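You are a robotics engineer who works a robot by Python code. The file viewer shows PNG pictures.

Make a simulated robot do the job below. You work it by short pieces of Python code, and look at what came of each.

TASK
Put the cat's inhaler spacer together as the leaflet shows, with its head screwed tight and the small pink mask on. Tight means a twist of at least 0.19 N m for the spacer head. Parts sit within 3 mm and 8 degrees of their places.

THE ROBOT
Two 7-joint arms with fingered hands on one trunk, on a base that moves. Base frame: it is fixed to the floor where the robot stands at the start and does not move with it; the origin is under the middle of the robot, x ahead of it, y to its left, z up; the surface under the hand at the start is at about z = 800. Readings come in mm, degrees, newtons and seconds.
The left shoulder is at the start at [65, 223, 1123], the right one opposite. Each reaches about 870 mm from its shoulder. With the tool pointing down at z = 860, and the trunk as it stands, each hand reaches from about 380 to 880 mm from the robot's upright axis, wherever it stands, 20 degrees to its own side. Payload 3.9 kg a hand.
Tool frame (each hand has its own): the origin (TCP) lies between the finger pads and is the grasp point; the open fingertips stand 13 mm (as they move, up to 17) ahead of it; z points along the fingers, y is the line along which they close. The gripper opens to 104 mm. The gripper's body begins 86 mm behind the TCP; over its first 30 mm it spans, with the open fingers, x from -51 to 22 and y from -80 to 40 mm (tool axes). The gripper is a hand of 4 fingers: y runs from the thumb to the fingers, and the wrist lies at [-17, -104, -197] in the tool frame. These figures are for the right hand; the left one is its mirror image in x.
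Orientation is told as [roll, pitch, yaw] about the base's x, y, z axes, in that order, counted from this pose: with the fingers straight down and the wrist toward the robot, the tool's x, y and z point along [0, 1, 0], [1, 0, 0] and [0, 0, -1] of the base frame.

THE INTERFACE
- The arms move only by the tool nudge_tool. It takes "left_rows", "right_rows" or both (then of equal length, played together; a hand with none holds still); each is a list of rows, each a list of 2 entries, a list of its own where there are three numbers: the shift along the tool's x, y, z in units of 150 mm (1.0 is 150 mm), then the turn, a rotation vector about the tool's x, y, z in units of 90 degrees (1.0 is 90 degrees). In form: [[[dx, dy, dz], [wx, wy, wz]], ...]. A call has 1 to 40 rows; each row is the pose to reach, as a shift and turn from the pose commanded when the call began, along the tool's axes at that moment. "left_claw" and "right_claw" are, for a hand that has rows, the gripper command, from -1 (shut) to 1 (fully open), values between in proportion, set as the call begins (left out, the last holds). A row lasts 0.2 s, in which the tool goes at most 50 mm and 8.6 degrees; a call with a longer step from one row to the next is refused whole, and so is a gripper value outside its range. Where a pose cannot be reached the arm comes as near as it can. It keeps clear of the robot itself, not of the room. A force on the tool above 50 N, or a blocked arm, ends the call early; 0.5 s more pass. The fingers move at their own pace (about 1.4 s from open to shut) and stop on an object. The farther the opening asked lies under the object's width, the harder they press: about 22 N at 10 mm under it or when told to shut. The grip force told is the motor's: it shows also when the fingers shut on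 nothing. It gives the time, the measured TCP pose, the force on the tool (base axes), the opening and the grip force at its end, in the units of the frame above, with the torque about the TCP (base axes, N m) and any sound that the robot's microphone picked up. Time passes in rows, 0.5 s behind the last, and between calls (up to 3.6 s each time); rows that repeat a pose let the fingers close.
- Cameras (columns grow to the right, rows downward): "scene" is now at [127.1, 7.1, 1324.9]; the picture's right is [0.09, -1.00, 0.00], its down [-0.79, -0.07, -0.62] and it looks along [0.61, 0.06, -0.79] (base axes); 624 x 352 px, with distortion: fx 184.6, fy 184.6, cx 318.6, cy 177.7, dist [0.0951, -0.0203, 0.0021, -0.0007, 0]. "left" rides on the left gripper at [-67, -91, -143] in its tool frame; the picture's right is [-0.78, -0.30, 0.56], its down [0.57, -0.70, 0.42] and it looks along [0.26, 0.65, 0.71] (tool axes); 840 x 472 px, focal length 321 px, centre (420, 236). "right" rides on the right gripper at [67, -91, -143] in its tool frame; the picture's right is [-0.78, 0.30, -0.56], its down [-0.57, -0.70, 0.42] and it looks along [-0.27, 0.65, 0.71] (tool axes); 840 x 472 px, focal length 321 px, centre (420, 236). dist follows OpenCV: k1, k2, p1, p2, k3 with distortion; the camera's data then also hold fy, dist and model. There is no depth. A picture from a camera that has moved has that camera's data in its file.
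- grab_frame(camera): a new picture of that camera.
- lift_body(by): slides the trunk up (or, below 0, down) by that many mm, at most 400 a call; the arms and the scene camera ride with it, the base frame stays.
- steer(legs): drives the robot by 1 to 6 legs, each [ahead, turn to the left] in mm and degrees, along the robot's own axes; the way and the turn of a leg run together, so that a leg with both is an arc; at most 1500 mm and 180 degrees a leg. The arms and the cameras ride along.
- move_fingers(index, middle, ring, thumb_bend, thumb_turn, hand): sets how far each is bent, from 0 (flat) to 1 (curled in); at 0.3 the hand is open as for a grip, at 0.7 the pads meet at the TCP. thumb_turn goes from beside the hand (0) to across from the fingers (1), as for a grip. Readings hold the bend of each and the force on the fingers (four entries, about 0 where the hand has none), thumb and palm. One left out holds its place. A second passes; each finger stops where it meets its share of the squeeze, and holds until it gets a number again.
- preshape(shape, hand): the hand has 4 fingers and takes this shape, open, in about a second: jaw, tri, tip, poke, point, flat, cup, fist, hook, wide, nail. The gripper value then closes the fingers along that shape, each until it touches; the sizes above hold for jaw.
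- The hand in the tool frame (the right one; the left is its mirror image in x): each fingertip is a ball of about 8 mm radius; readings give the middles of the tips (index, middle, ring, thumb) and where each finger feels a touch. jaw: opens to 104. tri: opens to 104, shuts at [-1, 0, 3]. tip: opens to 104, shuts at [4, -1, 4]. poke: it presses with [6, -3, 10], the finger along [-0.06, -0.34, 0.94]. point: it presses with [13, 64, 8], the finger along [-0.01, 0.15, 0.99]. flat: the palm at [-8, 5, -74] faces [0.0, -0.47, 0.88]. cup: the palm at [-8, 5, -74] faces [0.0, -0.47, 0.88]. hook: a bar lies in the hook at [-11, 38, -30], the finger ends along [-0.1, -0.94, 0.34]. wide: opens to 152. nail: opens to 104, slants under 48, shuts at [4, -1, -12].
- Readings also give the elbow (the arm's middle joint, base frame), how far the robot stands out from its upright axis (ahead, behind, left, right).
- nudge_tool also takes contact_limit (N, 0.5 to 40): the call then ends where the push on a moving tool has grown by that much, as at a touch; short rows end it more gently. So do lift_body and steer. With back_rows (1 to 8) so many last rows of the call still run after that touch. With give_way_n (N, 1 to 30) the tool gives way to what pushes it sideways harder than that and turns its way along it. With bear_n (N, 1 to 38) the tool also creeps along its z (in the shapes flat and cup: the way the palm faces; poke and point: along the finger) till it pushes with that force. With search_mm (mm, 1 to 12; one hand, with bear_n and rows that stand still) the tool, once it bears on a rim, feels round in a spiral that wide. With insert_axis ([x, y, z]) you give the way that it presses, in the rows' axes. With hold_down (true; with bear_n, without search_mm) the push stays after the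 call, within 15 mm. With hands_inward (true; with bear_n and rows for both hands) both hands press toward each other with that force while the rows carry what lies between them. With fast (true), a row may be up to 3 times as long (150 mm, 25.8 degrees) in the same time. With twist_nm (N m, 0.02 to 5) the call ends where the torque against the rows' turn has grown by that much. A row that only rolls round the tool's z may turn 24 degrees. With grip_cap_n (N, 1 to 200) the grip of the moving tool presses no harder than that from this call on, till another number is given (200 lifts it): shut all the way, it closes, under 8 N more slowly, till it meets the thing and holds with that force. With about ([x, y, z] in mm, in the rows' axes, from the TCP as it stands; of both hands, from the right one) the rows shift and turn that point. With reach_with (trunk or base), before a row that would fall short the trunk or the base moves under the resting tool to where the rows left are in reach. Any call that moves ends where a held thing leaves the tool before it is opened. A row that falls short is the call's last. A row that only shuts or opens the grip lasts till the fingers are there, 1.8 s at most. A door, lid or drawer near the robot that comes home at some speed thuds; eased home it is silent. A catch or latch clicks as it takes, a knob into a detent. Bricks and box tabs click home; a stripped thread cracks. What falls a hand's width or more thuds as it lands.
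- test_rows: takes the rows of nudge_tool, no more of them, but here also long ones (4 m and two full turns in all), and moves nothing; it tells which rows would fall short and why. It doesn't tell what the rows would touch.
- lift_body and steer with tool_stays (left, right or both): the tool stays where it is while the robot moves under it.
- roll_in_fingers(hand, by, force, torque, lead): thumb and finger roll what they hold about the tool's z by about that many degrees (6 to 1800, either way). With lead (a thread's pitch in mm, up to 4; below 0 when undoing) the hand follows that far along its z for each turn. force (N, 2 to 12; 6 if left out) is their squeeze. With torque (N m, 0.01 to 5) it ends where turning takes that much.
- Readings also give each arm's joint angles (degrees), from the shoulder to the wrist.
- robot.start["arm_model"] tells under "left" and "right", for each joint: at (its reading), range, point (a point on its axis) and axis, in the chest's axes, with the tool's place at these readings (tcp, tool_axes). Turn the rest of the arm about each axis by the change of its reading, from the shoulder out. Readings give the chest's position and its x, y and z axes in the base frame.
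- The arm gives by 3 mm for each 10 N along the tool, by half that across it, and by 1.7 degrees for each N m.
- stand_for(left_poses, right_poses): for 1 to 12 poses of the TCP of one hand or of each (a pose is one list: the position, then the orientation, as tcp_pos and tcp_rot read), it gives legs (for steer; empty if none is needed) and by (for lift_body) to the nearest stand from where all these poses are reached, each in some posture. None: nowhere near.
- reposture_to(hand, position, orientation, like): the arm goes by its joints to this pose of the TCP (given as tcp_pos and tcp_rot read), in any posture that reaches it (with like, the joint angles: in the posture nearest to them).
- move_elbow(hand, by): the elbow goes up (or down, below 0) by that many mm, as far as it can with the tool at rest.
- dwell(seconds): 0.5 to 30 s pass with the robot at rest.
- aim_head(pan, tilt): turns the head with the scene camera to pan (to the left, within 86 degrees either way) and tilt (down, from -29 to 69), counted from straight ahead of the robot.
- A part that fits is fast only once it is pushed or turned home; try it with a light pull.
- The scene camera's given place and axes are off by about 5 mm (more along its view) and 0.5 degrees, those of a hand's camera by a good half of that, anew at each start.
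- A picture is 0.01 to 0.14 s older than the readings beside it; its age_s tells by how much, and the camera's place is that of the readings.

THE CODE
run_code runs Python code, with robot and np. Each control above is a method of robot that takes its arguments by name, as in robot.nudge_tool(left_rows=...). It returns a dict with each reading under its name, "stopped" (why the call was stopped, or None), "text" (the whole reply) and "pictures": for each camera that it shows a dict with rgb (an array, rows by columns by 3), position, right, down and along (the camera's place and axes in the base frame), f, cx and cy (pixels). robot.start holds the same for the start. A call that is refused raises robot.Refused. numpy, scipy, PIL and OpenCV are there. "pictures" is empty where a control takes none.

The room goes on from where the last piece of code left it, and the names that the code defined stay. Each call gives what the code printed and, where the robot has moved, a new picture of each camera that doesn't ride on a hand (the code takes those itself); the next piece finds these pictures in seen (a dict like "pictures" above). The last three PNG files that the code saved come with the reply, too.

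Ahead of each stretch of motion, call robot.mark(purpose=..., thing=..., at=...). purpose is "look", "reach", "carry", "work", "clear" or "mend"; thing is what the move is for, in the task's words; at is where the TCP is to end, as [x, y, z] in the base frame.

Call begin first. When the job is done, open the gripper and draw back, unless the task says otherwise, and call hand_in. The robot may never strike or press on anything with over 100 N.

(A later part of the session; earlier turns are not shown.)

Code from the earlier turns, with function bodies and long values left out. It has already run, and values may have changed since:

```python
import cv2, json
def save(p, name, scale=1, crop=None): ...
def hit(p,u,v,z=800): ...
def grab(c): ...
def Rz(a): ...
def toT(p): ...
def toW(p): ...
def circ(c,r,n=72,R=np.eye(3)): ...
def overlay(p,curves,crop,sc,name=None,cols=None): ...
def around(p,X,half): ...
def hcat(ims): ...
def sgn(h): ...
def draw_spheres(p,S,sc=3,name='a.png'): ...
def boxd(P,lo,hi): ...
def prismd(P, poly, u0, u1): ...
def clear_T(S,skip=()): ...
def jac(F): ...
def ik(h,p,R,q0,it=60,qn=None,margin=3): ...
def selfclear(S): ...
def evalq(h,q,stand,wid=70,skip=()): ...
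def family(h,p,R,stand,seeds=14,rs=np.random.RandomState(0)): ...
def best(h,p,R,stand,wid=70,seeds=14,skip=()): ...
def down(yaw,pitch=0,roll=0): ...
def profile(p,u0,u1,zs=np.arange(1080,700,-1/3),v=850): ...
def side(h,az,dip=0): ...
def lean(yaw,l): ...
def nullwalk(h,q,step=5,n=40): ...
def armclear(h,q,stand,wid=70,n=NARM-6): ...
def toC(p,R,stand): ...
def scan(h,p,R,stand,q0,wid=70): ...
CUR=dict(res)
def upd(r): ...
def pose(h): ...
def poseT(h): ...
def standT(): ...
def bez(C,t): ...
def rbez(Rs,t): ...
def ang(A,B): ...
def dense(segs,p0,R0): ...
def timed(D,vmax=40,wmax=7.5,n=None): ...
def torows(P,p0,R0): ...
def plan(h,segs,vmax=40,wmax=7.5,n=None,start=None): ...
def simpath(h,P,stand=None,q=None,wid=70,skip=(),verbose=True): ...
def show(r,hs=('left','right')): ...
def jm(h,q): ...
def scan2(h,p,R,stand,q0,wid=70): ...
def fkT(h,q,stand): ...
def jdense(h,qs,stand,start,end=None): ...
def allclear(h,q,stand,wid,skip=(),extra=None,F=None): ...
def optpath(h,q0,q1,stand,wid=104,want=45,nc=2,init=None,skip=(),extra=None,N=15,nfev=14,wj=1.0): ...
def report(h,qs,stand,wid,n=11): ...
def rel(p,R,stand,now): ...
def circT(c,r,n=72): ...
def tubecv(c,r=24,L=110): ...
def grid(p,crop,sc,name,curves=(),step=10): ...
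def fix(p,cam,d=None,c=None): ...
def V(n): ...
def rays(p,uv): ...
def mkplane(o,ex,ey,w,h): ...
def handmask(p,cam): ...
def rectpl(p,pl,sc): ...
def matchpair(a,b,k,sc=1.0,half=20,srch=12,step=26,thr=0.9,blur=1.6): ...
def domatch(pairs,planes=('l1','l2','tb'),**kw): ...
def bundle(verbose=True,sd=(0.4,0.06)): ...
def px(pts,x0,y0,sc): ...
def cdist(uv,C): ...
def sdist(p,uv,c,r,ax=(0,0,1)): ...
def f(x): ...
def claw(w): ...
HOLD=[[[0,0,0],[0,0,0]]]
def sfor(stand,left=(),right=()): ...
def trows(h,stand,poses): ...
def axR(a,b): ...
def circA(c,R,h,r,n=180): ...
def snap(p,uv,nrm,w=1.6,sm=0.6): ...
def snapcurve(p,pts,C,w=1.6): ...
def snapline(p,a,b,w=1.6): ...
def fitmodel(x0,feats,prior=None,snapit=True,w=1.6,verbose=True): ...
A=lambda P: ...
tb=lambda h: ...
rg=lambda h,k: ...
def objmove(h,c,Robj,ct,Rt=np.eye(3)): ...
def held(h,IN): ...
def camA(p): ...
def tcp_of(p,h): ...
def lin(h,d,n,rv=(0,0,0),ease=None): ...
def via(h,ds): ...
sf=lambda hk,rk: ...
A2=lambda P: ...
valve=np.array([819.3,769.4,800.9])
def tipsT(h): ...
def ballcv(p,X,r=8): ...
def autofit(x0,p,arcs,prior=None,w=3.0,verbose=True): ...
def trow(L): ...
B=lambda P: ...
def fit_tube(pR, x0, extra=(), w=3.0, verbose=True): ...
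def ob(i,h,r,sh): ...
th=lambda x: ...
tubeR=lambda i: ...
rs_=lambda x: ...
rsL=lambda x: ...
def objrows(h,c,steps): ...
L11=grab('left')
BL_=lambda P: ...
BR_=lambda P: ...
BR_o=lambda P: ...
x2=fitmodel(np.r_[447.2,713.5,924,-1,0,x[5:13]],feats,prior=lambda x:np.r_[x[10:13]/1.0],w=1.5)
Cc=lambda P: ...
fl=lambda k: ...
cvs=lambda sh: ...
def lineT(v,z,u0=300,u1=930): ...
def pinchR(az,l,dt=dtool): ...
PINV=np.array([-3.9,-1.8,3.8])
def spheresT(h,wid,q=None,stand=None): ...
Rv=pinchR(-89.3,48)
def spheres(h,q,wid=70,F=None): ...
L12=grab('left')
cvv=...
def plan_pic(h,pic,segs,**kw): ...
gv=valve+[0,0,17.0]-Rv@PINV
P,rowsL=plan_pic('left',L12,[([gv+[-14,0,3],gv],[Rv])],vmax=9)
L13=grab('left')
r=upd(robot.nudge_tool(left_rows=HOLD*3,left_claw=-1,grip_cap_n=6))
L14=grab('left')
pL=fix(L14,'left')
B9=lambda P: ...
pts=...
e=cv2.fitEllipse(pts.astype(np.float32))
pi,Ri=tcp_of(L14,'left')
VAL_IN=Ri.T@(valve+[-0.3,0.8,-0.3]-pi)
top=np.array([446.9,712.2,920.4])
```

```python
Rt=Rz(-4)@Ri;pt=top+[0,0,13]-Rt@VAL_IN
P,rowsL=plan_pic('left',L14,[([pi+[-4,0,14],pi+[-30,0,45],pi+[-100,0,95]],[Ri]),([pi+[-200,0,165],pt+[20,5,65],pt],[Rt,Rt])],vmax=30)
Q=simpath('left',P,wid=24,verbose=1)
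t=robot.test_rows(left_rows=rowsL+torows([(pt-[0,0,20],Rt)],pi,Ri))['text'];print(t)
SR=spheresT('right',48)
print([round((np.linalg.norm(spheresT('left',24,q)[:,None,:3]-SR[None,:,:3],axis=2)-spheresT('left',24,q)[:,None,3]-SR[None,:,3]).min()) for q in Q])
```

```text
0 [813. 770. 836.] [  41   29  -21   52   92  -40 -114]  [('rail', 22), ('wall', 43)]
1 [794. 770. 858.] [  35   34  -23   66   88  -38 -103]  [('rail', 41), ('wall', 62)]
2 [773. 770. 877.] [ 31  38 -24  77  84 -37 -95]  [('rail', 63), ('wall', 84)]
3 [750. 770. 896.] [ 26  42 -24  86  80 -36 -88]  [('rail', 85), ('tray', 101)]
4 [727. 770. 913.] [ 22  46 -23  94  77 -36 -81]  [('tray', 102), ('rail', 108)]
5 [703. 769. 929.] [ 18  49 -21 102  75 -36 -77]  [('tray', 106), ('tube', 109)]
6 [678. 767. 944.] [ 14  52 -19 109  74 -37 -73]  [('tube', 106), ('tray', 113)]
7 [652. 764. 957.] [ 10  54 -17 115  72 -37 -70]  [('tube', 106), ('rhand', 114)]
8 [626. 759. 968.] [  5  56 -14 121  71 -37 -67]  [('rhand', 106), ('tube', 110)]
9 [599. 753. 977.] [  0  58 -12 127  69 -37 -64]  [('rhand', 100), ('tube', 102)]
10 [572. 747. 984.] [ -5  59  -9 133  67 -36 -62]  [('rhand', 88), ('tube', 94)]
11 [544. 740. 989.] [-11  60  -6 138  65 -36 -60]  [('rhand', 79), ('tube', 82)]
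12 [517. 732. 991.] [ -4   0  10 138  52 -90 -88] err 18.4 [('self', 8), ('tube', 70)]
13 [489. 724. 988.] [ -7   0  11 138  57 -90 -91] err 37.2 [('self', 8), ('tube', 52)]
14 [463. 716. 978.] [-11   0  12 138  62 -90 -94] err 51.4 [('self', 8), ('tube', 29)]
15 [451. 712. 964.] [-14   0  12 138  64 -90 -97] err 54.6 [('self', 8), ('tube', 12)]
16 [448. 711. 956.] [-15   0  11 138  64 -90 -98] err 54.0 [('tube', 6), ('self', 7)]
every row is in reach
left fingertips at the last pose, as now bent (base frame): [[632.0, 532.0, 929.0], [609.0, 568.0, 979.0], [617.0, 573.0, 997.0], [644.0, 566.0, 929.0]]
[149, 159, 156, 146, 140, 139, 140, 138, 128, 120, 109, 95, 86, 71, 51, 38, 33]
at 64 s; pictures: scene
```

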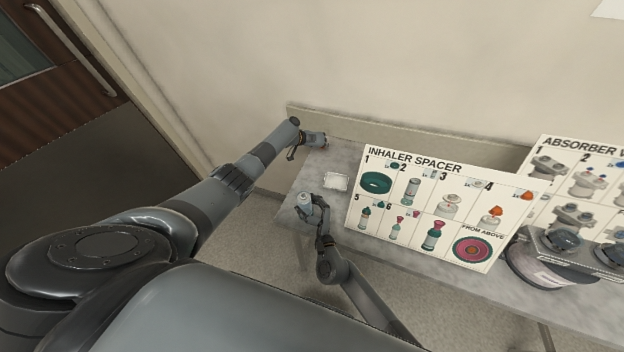

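```python
stn=standT()
for dz in (110,130):
    stx=(*stn[:3],stn[3]+dz);print('dz',dz)
    p1=pi+[-45,0,22]
    q1,_e=ik('left',*toC(p1,Ri,stn),CUR['left_joint angles'])
    Px,_r=plan('left',[([p1+[-150,0,dz+25],pt+[20,5,50],pt],[Rt,Rt])],vmax=30,start=(p1+[0,0,dz],Ri))
    simpath('left',Px+[(pt-[0,0,20],Rt)],stx,q1,24,verbose=4)
    pr,Rr_=poseT('right');q=np.array(CUR['right_joint angles'])
    for k in np.linspace(0,dz,8): q,e_=ik('right',*toC(pr,Rr_,(*stn[:3],stn[3]+k)),q)
    print('right',np.round(q),e_,{k:round(v) for k,v in evalq('right',q,stx,48).items() if v<50})
    print(trows('right',stx,[(pr,Rr_)]))
    for stB in [(130,540,15,stx[3]),(150,545,10,stx[3]),(110,548,22,stx[3])]:
        print(stB,'head',scan('right',[747,205,818],down(-60),stB,[50,39,-86,61,-146,64,-60]),'mask',scan('right',[778,351,830],down(-60),stB,[50,39,-86,61,-146,64,-60]))
        print('   hold',[scan2('left',[447,712,868],side('left',a),stB,[-16,26,1,85,122,-76,-20],50) for a in(-90,-70,-50)])
```

```text
dz 110
0 [761. 769. 957.] [ 29  38 -25  76  87 -35 -99]  [('rail', 82), ('wall', 95)]
4 [652. 760. 974.] [  9  49 -23 105  76 -30 -83]  [('tube', 114), ('rhand', 127)]
8 [544. 738. 984.] [-11  54 -19 127  63 -27 -74]  [('rhand', 74), ('tube', 78)]
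12 [452. 713. 963.] [-29  52 -20 137  53 -22 -76]  [('rhand', 25), ('tube', 28)]
14 [448. 711. 936.] [-28  52 -23 133  54 -19 -79]  [('tube', 1), ('rhand', 16)]
right [   7.    6.  -60.   56. -132.  -42. -121.] 0.0035444353170305623 {'leaf1': 44, 'table': 21, 'tube': -12, 'rhand': -88, 'self': -4}
every row is in reach
(130, 540, 15, np.float64(1333.1999999999998)) head ((67, 'leaf1'), [79, 52, -143, 67, -105, 38, -49], 14, 21) mask ((69, 'wall'), [67, 48, -104, 62, -120, 64, -56], 16, 19)
   hold [(83, [-14, 23, -12, 84, 122, -65, -26]), (69, [-27, 15, -8, 93, 124, -52, -32]), (41, [-35, 11, -10, 95, 142, -40, -52])]
(150, 545, 10, np.float64(1333.1999999999998)) head ((68, 'leaf1'), [81, 48, -143, 68, -106, 39, -48], 13, 20) mask ((69, 'wall'), [68, 43, -104, 63, -122, 65, -56], 16, 19)
   hold [(83, [-23, 19, -4, 89, 119, -69, -26]), (63, [-34, 14, -4, 95, 127, -54, -36]), (31, [-41, 10, -7, 96, 145, -43, -56])]
(110, 548, 22, np.float64(1333.1999999999998)) head ((66, 'leaf1'), [76, 60, -144, 66, -104, 35, -50], 15, 23) mask ((69, 'wall'), [64, 57, -104, 64, -119, 61, -56], 17, 20)
   hold [(85, [-5, 20, -18, 79, 119, -64, -23]), (76, [-17, 18, -18, 89, 126, -47, -32]), (39, [-26, 14, -19, 92, 144, -35, -53])]
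dz 130
0 [761. 769. 977.] [ 29  38 -25  76  87 -35 -99]  [('rail', 82), ('wall', 95)]
4 [652. 759. 991.] [  9  49 -23 105  76 -30 -84]  [('tube', 125), ('rhand', 139)]
8 [543. 738. 993.] [-11  53 -20 125  64 -26 -76]  [('rhand', 82), ('tube', 84)]
12 [452. 713. 963.] [-28  51 -22 134  55 -20 -79]  [('rhand', 25), ('tube', 28)]
14 [448. 711. 936.] [-26  51 -26 130  56 -16 -83]  [('tube', 1), ('rhand', 16)]
right [   9.    4.  -60.   49. -133.  -45. -117.] 0.010783380851207645 {'leaf1': 44, 'table': 21, 'tube': -12, 'rhand': -88, 'self': -5}
every row is in reach
(130, 540, 15, np.float64(1353.1999999999998)) head ((67, 'leaf1'), [76, 49, -143, 63, -103, 36, -49], 14, 20) mask ((69, 'wall'), [65, 45, -104, 58, -120, 62, -57], 16, 18)
   hold [(83, [-12, 21, -12, 78, 123, -67, -29]), (65, [-23, 18, -11, 86, 132, -52, -38]), (38, [-33, 10, -9, 89, 143, -43, -54])]
(150, 545, 10, np.float64(1353.1999999999998)) head ((68, 'leaf1'), [78, 45, -143, 64, -105, 38, -48], 13, 19) mask ((69, 'wall'), [66, 40, -104, 58, -122, 63, -56], 16, 18)
   hold [(81, [-20, 17, -4, 83, 119, -70, -29]), (59, [-31, 13, -4, 90, 128, -56, -38]), (29, [-39, 9, -6, 91, 146, -46, -58])]
(110, 548, 22, np.float64(1353.1999999999998)) head ((67, 'leaf1'), [73, 57, -144, 62, -102, 33, -50], 15, 22) mask ((69, 'wall'), [62, 54, -104, 60, -119, 59, -56], 17, 20)
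   hold [(82, [-3, 18, -18, 72, 119, -66, -27]), (73, [-15, 17, -17, 83, 127, -50, -35]), (36, [-24, 13, -18, 86, 146, -38, -56])]
at 64 s; pictures: scene
```

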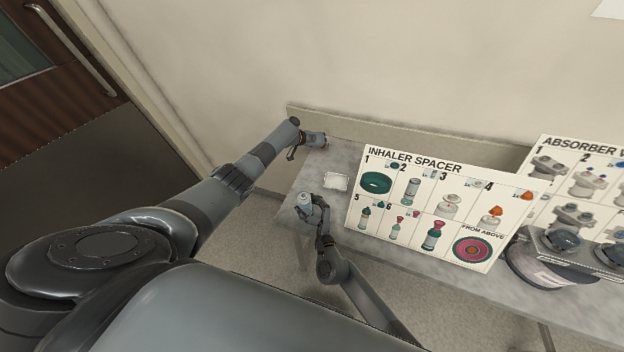

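```python
robot.mark(purpose='carry',thing='orange valve onto the seat',at=toW(pt-[0,0,19]).tolist())
P,rowsL=plan_pic('left',L14,[([pi+[-3,0,12],pi+[-20,0,20],pi+[-45,0,24]],[Ri])],vmax=16)
r=upd(robot.nudge_tool(left_rows=rowsL));show(r,['left'])
assert r['left_gripper_width']>15 and r['stopped'] is None
r=upd(robot.lift_body(by=125,tool_stays='right'));show(r)
L15=grab('left');R17=grab('right')
save(hcat([grid(fix(L15,'left'),(380,220,500,350),6,None),grid(fix(R17,'right'),(300,200,580,430),3,None)]),'a.png')
```

```text
t 65.6 stopped None stand [  38.4  535.2    1.1 1223.3]
left T [773.  771.4 846.7] rpyT [ 46.9 -10.5 -81.5] F [ 0.4 -0.4 -0.3] M [0.01, 0.04, 0.0] w 19.8 g 6.5 ff [5.0, 0.0, 0.0, 0.0, 4.9, 0.0] q [30.7, 35.4, -23.6, 71.8, 86.5, -36.1, -101.5]
  > left_touch: [[-7.5, 12.1, 5.2], -, -, [-2.5, -11.9, 5.9]]
  > right_touch: [[8.4, 17.8, 2.9], [-10.5, 18.3, 1.6], [-32.0, 18.9, -1.1], [0.2, -26.1, 1.4]]
  > left joints allow a turn about the tool's z of: [250.0, -70.0]
t 68.2 stopped None stand [  38.   535.8    1.1 1344.7]
left T [773.5 770.6 971.5] rpyT [ 46.9 -10.6 -81.5] F [-0.8  0.4 -0.1] M [-0.03, 0.0, 0.0] w 18.5 g 5.8 ff [5.0, 0.0, 0.0, 0.1, 5.0, 0.1] q [30.8, 35.8, -23.9, 72.2, 86.5, -36.0, -100.8]
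right T [453.2 714.9 874.4] rpyT [ 89.5  -1.7 -20.7] F [ 1.3 -0.   4.3] M [0.03, 0.06, -0.01] w 33.0 g 21.7 ff [11.8, 7.4, 1.7, 0.1, 20.7, 0.0] q [8.2, 5.3, -60.3, 52.6, -132.3, -44.0, -119.2]
  > left_touch: [[-7.6, 10.9, 6.4], -, -, [-2.6, -12.9, 5.2]]
  > right_touch: [[8.7, 19.0, 2.5], [-10.9, 18.2, 1.5], [-32.6, 19.2, -0.7], [-0.2, -26.7, 0.9]]
at 68 s; pictures: scene, a.png
```

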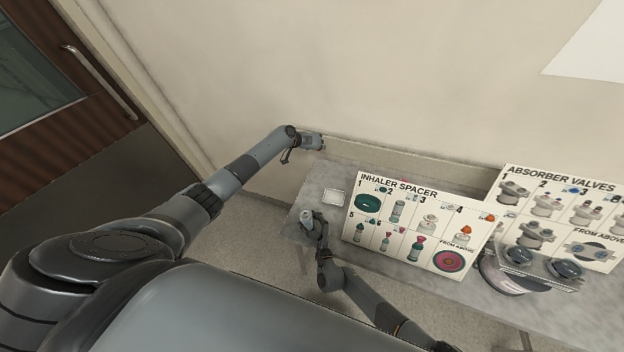

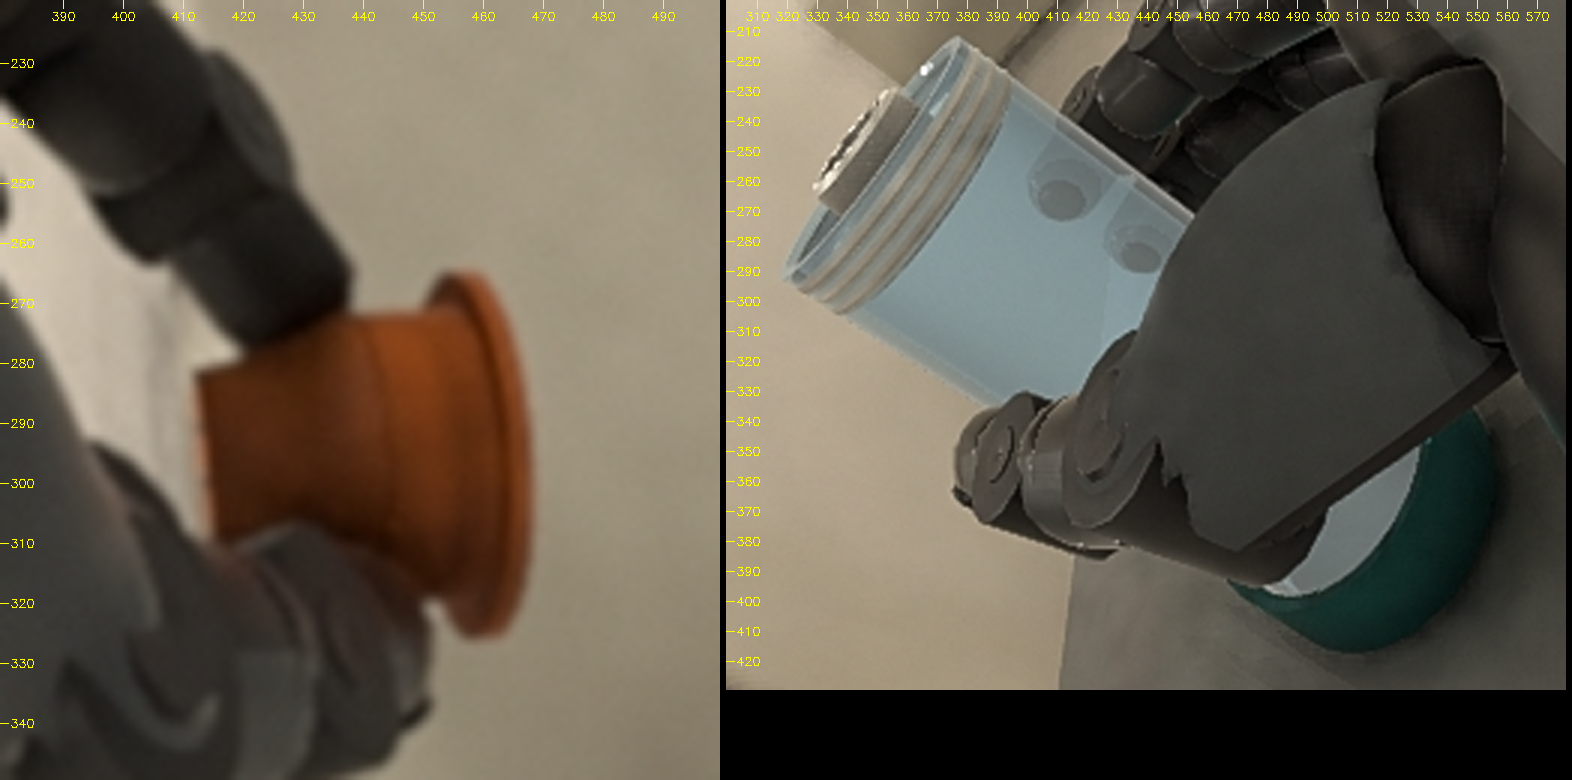

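```python
pi,Ri=tcp_of(L15,'left')
Rt=Rz(-4)@Ri;pt=top+[0,0,14]-Rt@VAL_IN
P,rowsL=plan_pic('left',L15,[([pi+[-150,0,20],pt+[20,5,45],pt],[Rt,Rt])],vmax=36)
r=upd(robot.nudge_tool(left_rows=rowsL,grip_cap_n=4));show(r);print(pt,len(rowsL))
L16=grab('left');R18=grab('right');print(tcp_of(L16,'left')[0])
_=grid(fix(L16,'left'),(400,240,540,360),9,'a.png');_=grid(fix(R18,'right'),(255,170,400,315),9,'b.png')
```

```text
t 71.1 stopped None stand [  39.1  535.7    1.1 1348. ]
left T [450.1 713.9 955.6] rpyT [ 47.1 -10.2 -85.7] F [-0.2  1.  -0.7] M [0.03, 0.02, 0.02] w 18.5 g 4.2 ff [3.3, 0.0, 0.1, 0.0, 3.3, 0.0] q [-28.8, 49.6, -21.0, 134.0, 55.7, -21.6, -82.3]
right T [452.6 716.  874.9] rpyT [ 89.5  -1.6 -20.7] F [0.5 1.2 1.9] M [0.06, 0.04, -0.03] w 33.2 g 22.0 ff [11.3, 7.0, 2.3, 0.1, 20.8, 0.0] q [8.4, 5.0, -60.4, 51.8, -132.5, -44.3, -118.7]
  > left_touch: [[-7.0, 11.0, 5.9], -, -, [-3.0, -12.5, 4.7]]
  > right_touch: [[9.2, 18.0, 3.5], [-11.2, 17.4, 2.6], [-32.4, 19.5, -1.7], [-0.7, -25.5, 1.5]]
  > left joints allow a turn about the tool's z of: [230.0, -90.0]
[447.9 711.4 957. ] 12
[449.8 713.1 956. ]
at 71 s; pictures: scene, a.png, b.png
```

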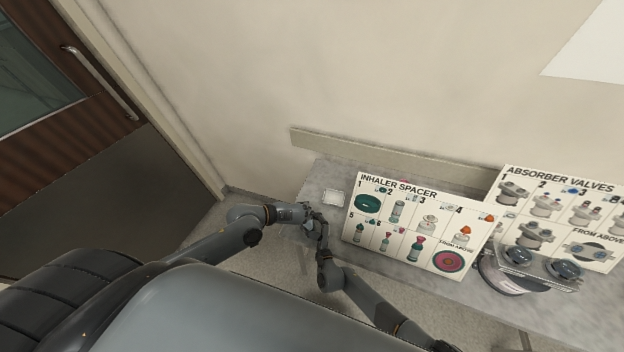

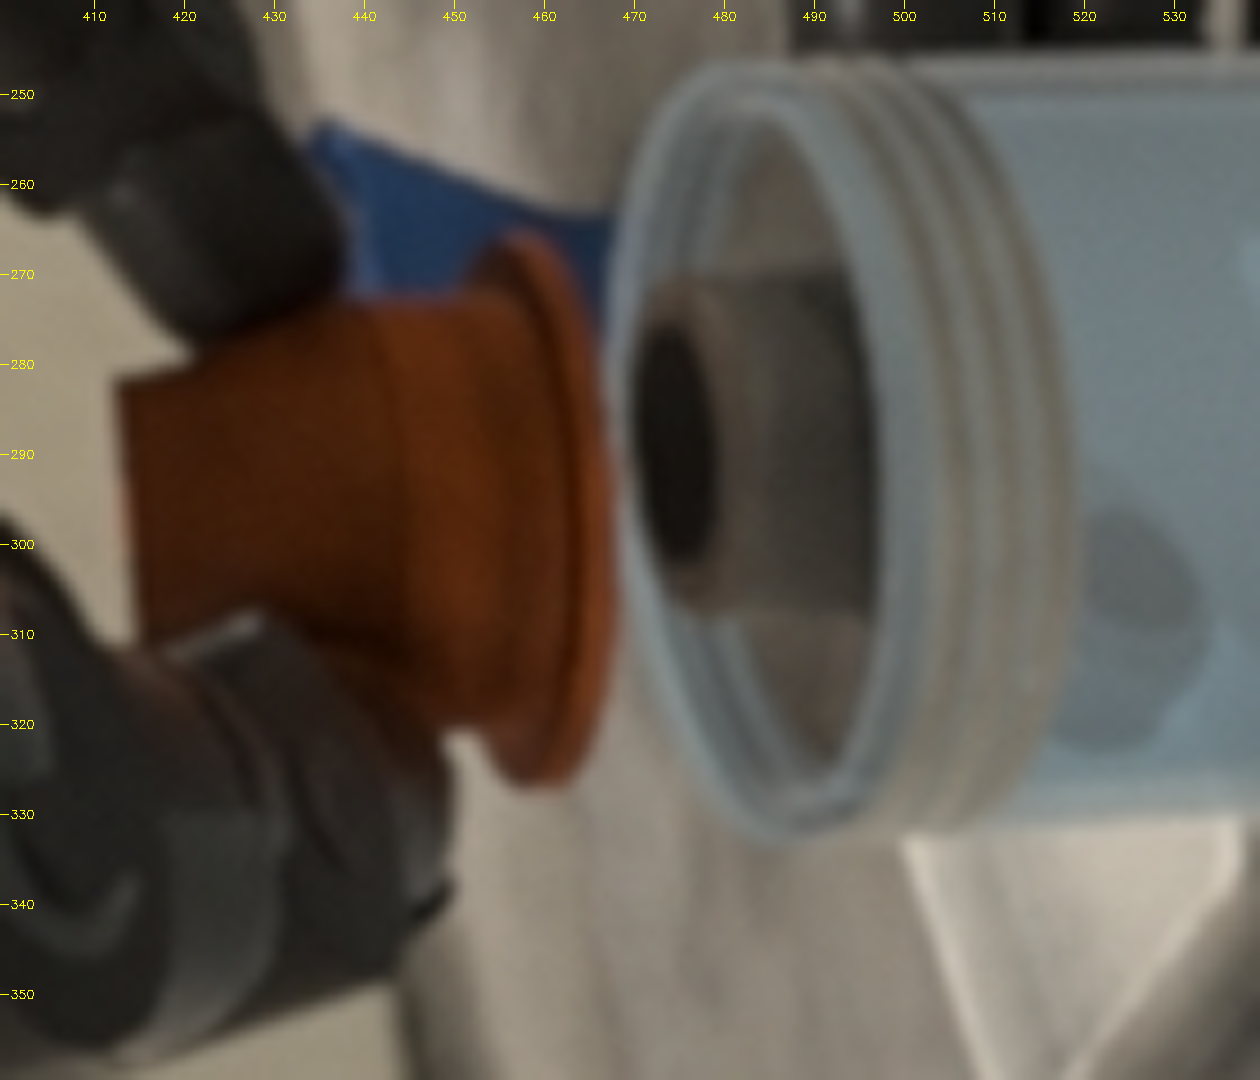

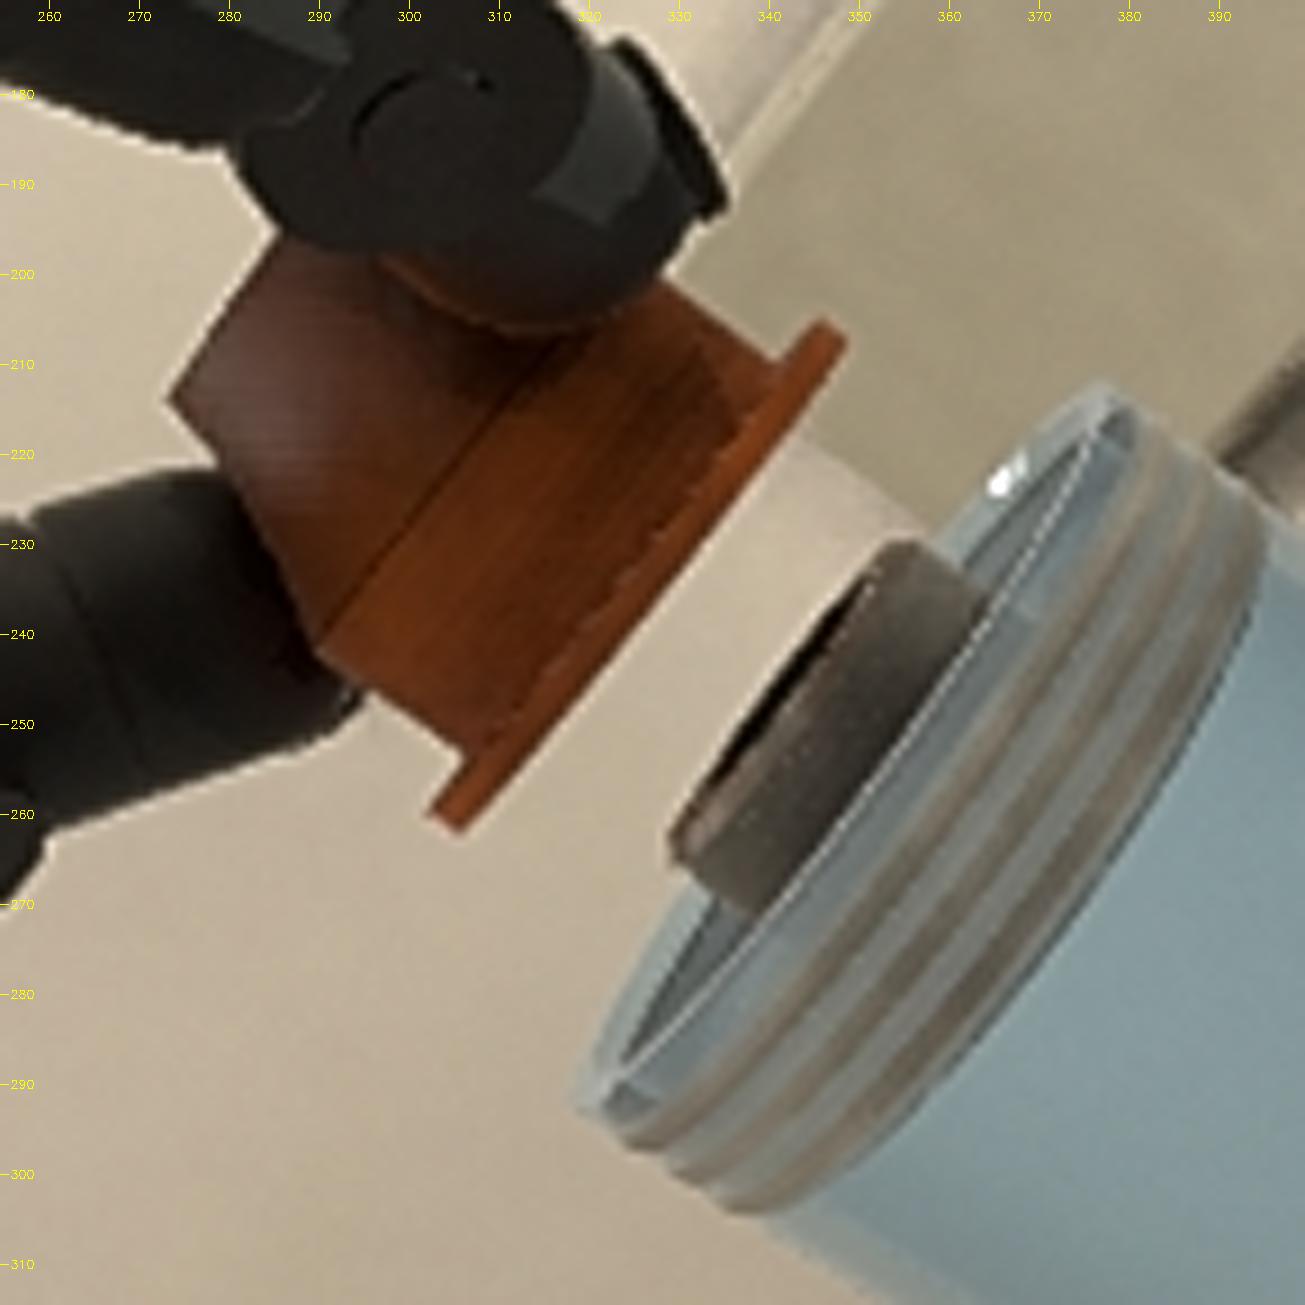

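```python
pL=fix(L16,'left');pR=fix(R18,'right')
BL_=lambda P:px(P,400,240,9);BR_=lambda P:px(P,255,170,9)
rf=lambda x:x[13];rb=lambda x:x[14];rbo=lambda x:x[15]
feats=[(pR,'c',BR_([(835,360),(740,485),(640,612),(540,738),(475,818)]),ob(0,0,rf,0),1),
(pR,'s',BR_([(675,288),(765,355)]),ob(0,7,rb,0),1),(pR,'s',BR_([(375,695),(452,745)]),ob(0,7,rb,0),1),
(pR,'s',BR_([(826,320),(846,335)]),ob(0,1,rf,0),0.5),(pR,'s',BR_([(432,818),(454,832)]),ob(0,1,rf,0),0.5),
(pR,'c',BR_([(695,790),(740,715),(800,637),(860,568)]),ob(5,0,9.6,0),1),
(pR,'s',BR_([(925,548),(975,582)]),ob(5,-4,rbo,0),1),(pR,'s',BR_([(690,878),(740,910)]),ob(5,-4,rbo,0),1),
(pR,'s',A([(860,318),(1190,568)]),ob(5,-30,23.9,0),0.5),
(pL,'c',BL_([(560,260),(595,345),(615,470),(618,600),(600,720)]),ob(0,0,rf,1),1),
(pL,'s',BL_([(360,297),(450,295)]),ob(0,7,rb,1),1),(pL,'s',BL_([(448,731),(475,732)]),ob(0,7,rb,1),1),
(pL,'c',BL_([(505,237),(530,229),(555,250)]),ob(0,1,rf,1),0.5),(pL,'c',BL_([(505,775),(540,792),(575,778)]),ob(0,1,rf,1),0.5),
(pL,'c',BL_([(632,400),(645,340),(672,328),(700,365),(718,450),(712,535),(685,570),(655,540),(636,470)]),ob(5,0,7.5,1),1),
(pL,'s',BL_([(745,612),(850,615)]),ob(5,-5,rbo,1),1),(pL,'s',BL_([(740,277),(830,268)]),ob(5,-5,rbo,1),0.5),
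(pL,'s',BL_([(960,53),(1180,50)]),ob(5,-30,23.9,1),0.5),(pL,'s',BL_([(990,830),(1200,815)]),ob(5,-30,23.9,1),0.5)]
x=fitmodel([448.5,714,932.5,0,0,447,712.5,924.5,-0.7,-0.5,0,0,0,16.5,13,10.8],feats,prior=lambda x:np.r_[x[10:13]/1.2,(x[8:10]-[-.7,-.4])/0.7],w=1.2)
print('boss top - valve',np.round(x[5:8]-x[:3],2))
cvs=lambda sh:[circA(*ob(*a,sh)(x),90) for a in((0,0,rf),(0,12,rb),(5,0,7.5),(5,-1.5,rbo),(5,-4.1,23.9))]
save(hcat([grid(pL,(400,240,540,360),6,None,cvs(1)),grid(pR,(255,170,400,315),6,None,cvs(0))]),'a.png')
```

```text
x [448.0, 712.02, 932.89, 0.81, -0.2, 443.97, 710.09, 924.31, -0.57, -0.53, -2.6, -2.56, -0.72, 16.67, 13.1, 10.43] +- [0.86, 0.63, 0.11, 0.27, 0.38, 0.84, 0.63, 0.1, 0.28, 0.35, 0.72, 0.83, 0.21, 0.13, 0.08, 0.08]
  res [(31, -0.04, 0.04), (5, 0.05, 0.02), (5, 0.02, 0.04), (2, -0.34, 0.0), (2, -0.3, 0.04), (26, -0.05, 0.07), (3, 0.04, 0.16), (3, 0.12, 0.2), (26, 0.13, 0.42), (5, -0.08, 0.16), (2, -0.11, 0.2), (1, -0.6, 0.0), (10, 0.09, 0.38), (79, 0.12, 0.3), (5, -0.13, 0.34), (5, -0.07, 0.14), (10, -0.02, 0.09), (9, 0.12, 0.17)]
boss top - valve [-4.  -1.9 -8.6]
at 71 s; pictures: a.png
```

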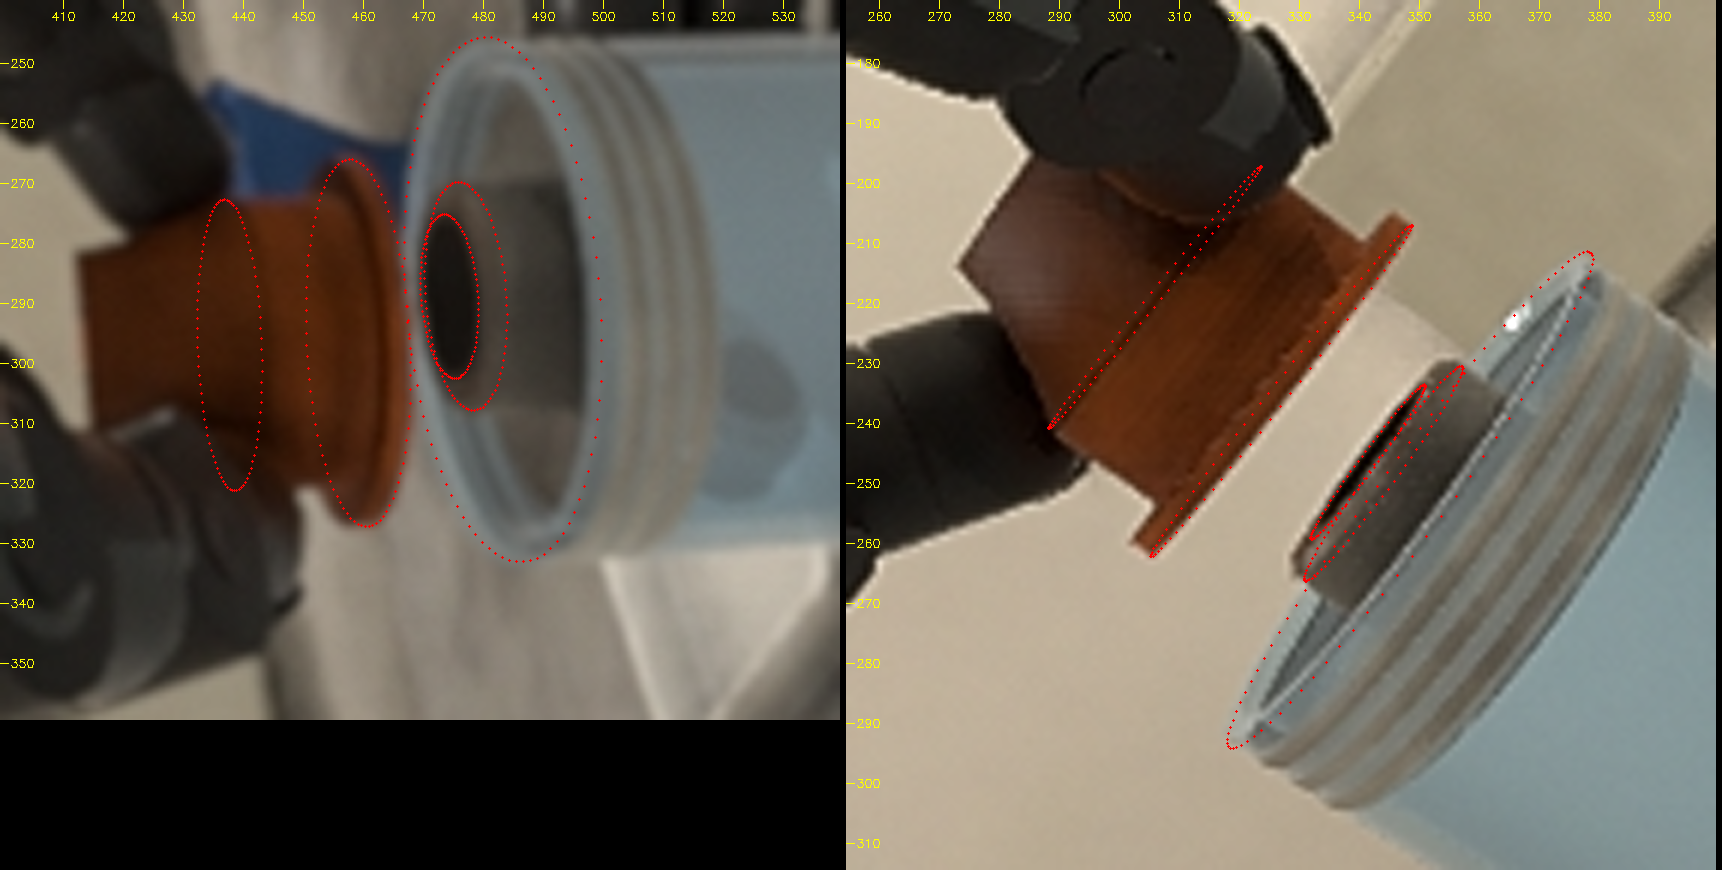

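```python
p_,R_=poseT('left');c=p_+R_@VAL_IN;rv=np.array([-1.2,-0.2,0]);d=np.array([-4.0,-1.9,0])
r=upd(robot.nudge_tool(left_rows=objrows('left',c,[(d*.5+[0,0,-1.5],rv*.5),(d*.9+[0,0,-3.5],rv),(d+[0,0,-5.2],rv),(d+[0,0,-6],rv)])));show(r)
L17=grab('left');R19=grab('right')
_=grid(fix(L17,'left'),(400,240,540,360),9,'a.png');_=grid(fix(R19,'right'),(255,170,400,315),9,'b.png')
```

```text
t 72.4 stopped None stand [  39.2  535.8    1.1 1347.9]
left T [445.7 713.  948.9] rpyT [ 47.1 -11.5 -85.7] F [ 0.9 -0.5 -0.1] M [0.01, 0.02, -0.02] w 18.5 g 3.3 ff [3.3, 0.0, 0.1, 0.0, 3.3, 0.1] q [-28.8, 51.1, -22.1, 133.2, 58.8, -18.7, -84.2]
right T [452.7 716.  874.9] rpyT [ 89.5  -1.6 -20.7] F [0.4 0.2 1.1] M [0.05, 0.04, 0.04] w 33.2 g 22.2 ff [11.3, 7.2, 1.8, 0.0, 20.8, 0.0] q [8.4, 5.0, -60.4, 51.8, -132.5, -44.3, -118.7]
  > left_touch: [[-7.1, 11.8, 5.6], -, -, [-1.9, -13.3, 5.5]]
  > right_touch: [[9.5, 19.2, 2.5], [-11.1, 18.6, 1.7], [-32.9, 18.6, -1.2], [-0.3, -25.8, 0.9]]
  > left joints allow a turn about the tool's z of: [230.0, -100.0]
at 72 s; pictures: scene, a.png, b.png
```

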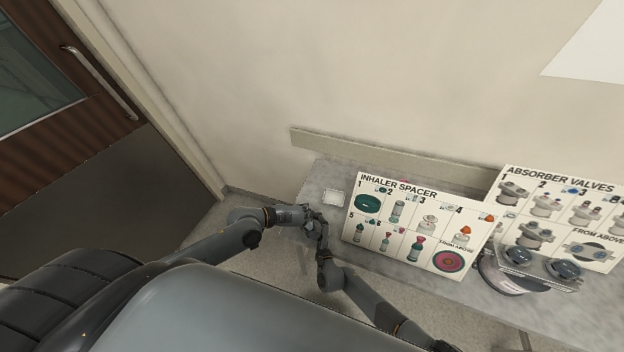

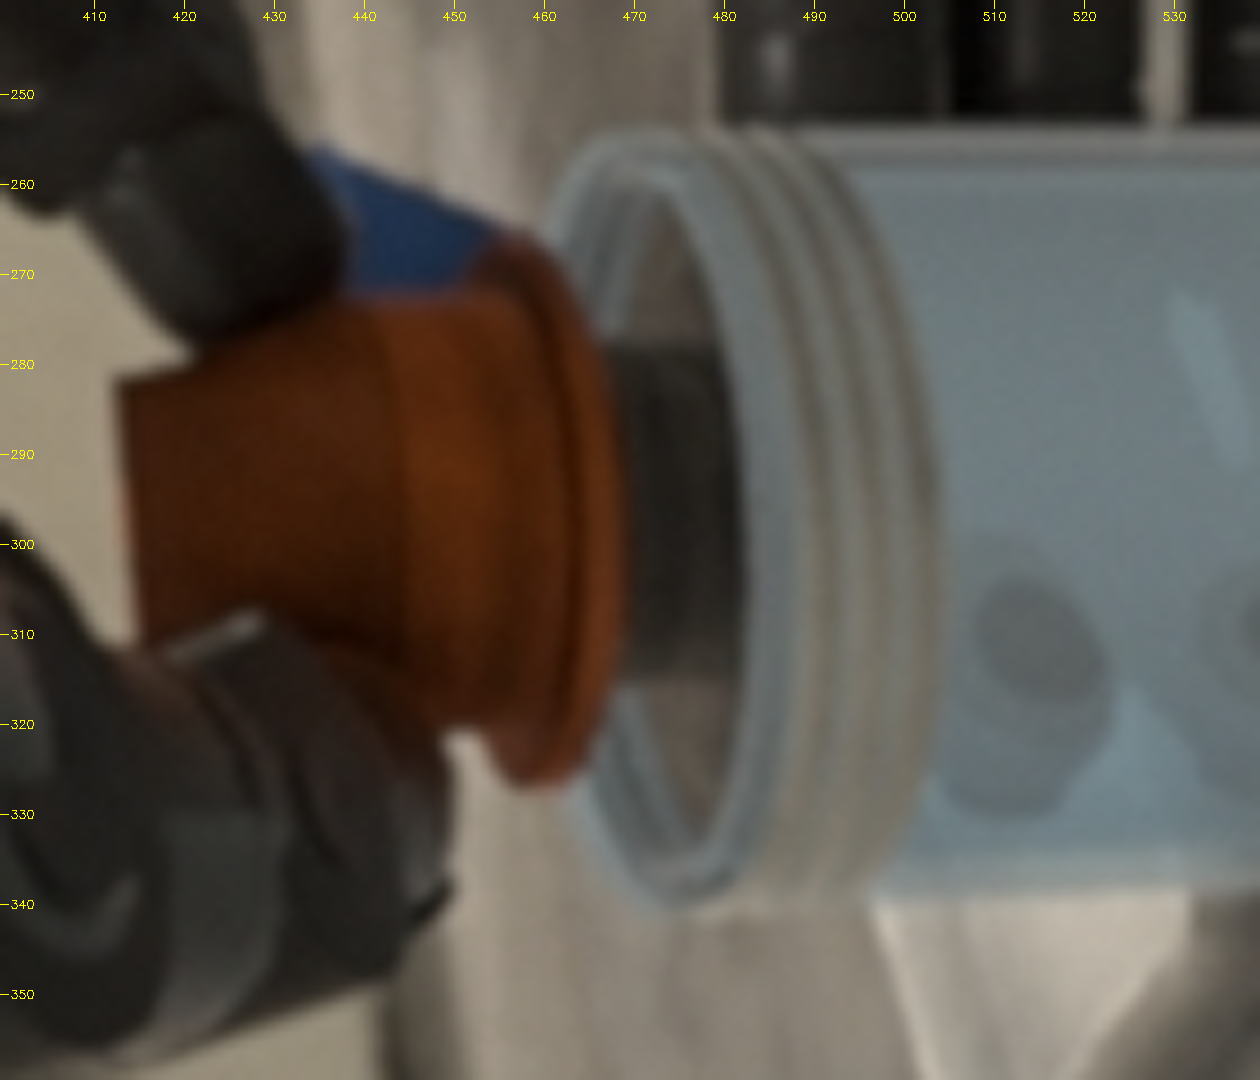

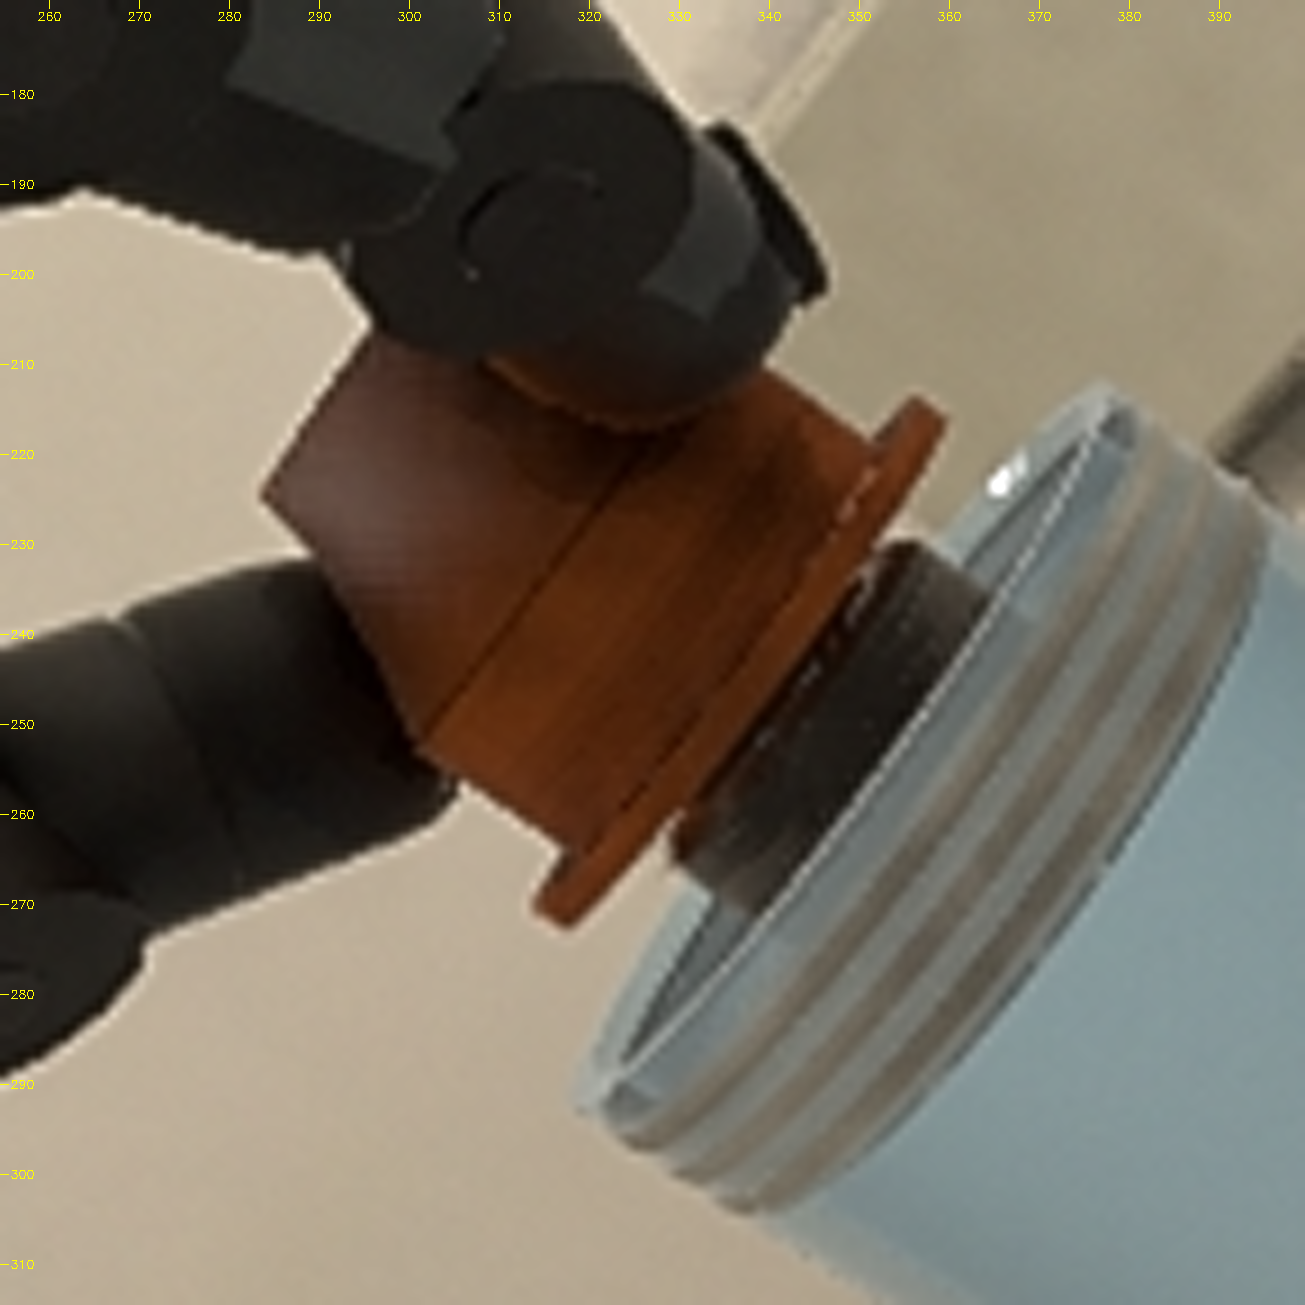

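```python
r=upd(robot.nudge_tool(left_rows=via('left',[[0,0,-z] for z in (1.3,2.6,4,5.5,7,8.5,9.8,11,12,13,14)]),contact_limit=3));show(r)
L18=grab('left');R20=grab('right')
save(hcat([grid(fix(L18,'left'),(400,240,540,360),6,None),grid(fix(R20,'right'),(275,180,400,315),6,None)]),'a.png')
```

```text
t 75.1 stopped None stand [  39.3  535.7    1.1 1348. ]
left T [444.1 712.1 937.3] rpyT [ 47.1 -11.5 -85.7] F [-0.3  0.1  1.7] M [-0.04, 0.01, 0.01] w 16.3 g 3.9 ff [3.7, 0.0, 0.1, 0.0, 3.3, 0.0] q [-27.8, 51.3, -23.8, 131.3, 59.8, -17.0, -85.6]
right T [453.  715.9 874.8] rpyT [ 89.4  -1.5 -20.9] F [ 0.2 -0.3  1.3] M [0.11, 0.01, -0.03] w 33.2 g 21.6 ff [11.5, 7.1, 2.2, 0.0, 20.5, 0.0] q [8.4, 5.0, -60.4, 51.7, -132.5, -44.3, -118.7]
  > left_touch: [[-7.2, 11.0, 6.6], -, -, [-1.3, -12.9, 4.4]]
  > right_touch: [[9.0, 18.5, 3.2], [-10.9, 17.8, 1.4], [-30.1, 19.5, -2.5], [-0.1, -25.9, 1.0]]
  > left joints allow a turn about the tool's z of: [240.0, -140.0]
at 75 s; pictures: scene, a.png
```

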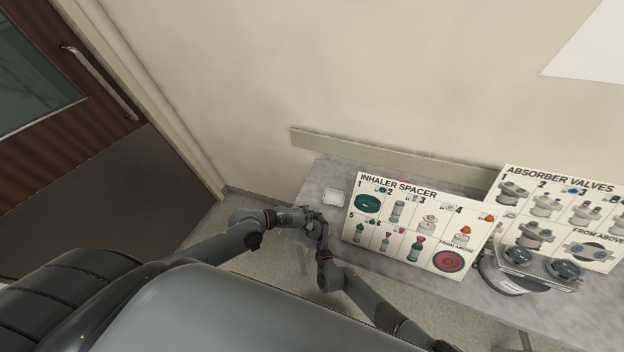

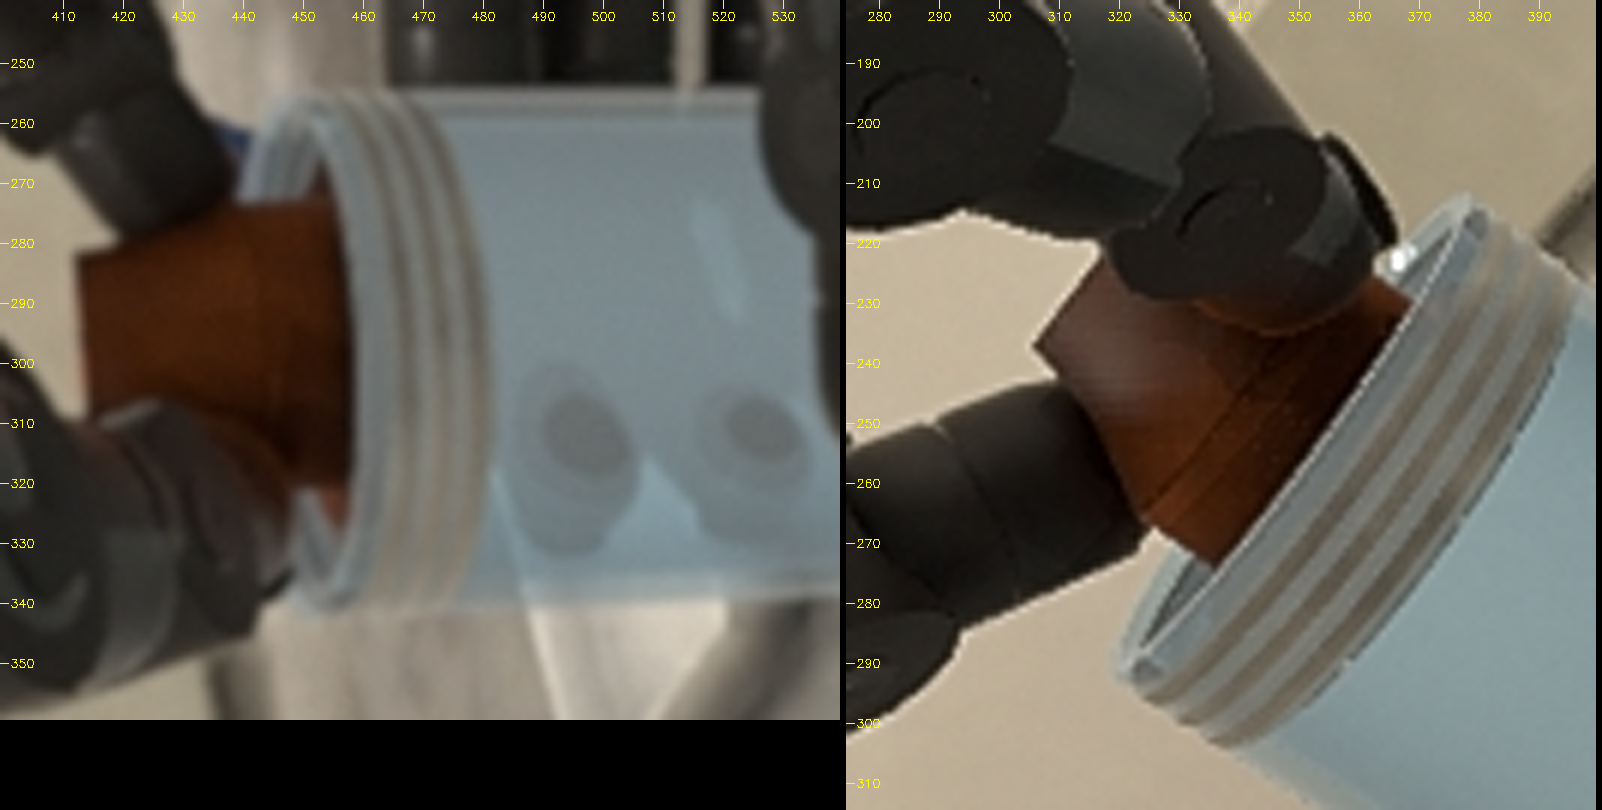

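```python
def tubetop_feats(pR,i):
    Bq=lambda P:px(P,255,170,9)
    return [(pR,'s',A([(860,318),(1190,568)]),ob(i,-30,23.9,0),1),(pR,'s',A([(300,880),(610,1078)]),ob(i,-30,23.9,0),1),
     (pR,'c',Bq([(670,895),(625,975),(590,1050)]),ob(i,0,23.9,0),1),
     (pR,'c',Bq([(1075,455),(1000,585),(900,738),(790,885),(680,1010),(630,1060)]),ob(i,0,23.2,0),0.5),
     (pR,'c',B([(1060-656,150),(1087-656,250),(1075-656,350),(1020-656,450),(940-656,510),(850-656,520),(770-656,495)]),ob(i,-118.4,27.4,0),0.7)]
B=lambda P:px(P,470,310,5)
def valve_h(pR,apex,line):
    xx=fitmodel([447,712,920.4,0,0],tubetop_feats(pR,0),w=1.5,verbose=False)
    c=xx[:3];Ra=axR(xx[3],xx[4])
    y=fitmodel([6.],[(pR,'c',line,lambda y:(c,Ra,y[0],13.1),1)],w=1.5,verbose=False)
    return xx,y
pR=fix(R20,'right');Bz=lambda P:px(np.array(P)-[846,0],275,180,6)
xx,y=valve_h(pR,None,Bz([(1150,505),(1200,442),(1270,355)]));print(xx,'cyl top over rim',y)
pR2=fix(R18,'right')
y2=fitmodel([12.],[(pR2,'c',BR_([(335,628),(440,490),(555,348)]),lambda y:(x[:3],axR(x[3],x[4]),y[0],x[14]),1)],w=1.5,verbose=False);print('cyl height',y2,'-> bottom under rim',y-y2)
print('boss height',fitmodel([10.],[(fix(L11,'left'),'c',px([(545,470),(525,550),(470,610),(420,628)],385,235,7),lambda y:(x2[:3]-x2[10:13],axR(x2[8],x2[9]),-y[0],10.6),1)],w=2,verbose=False))
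```

```text
[448.  712.  920.   -0.7   0.5] cyl top over rim [5.7]
cyl height [11.7] -> bottom under rim [-6.1]
boss height [9.9]
at 75 s; pictures: none, as the robot has not moved
```

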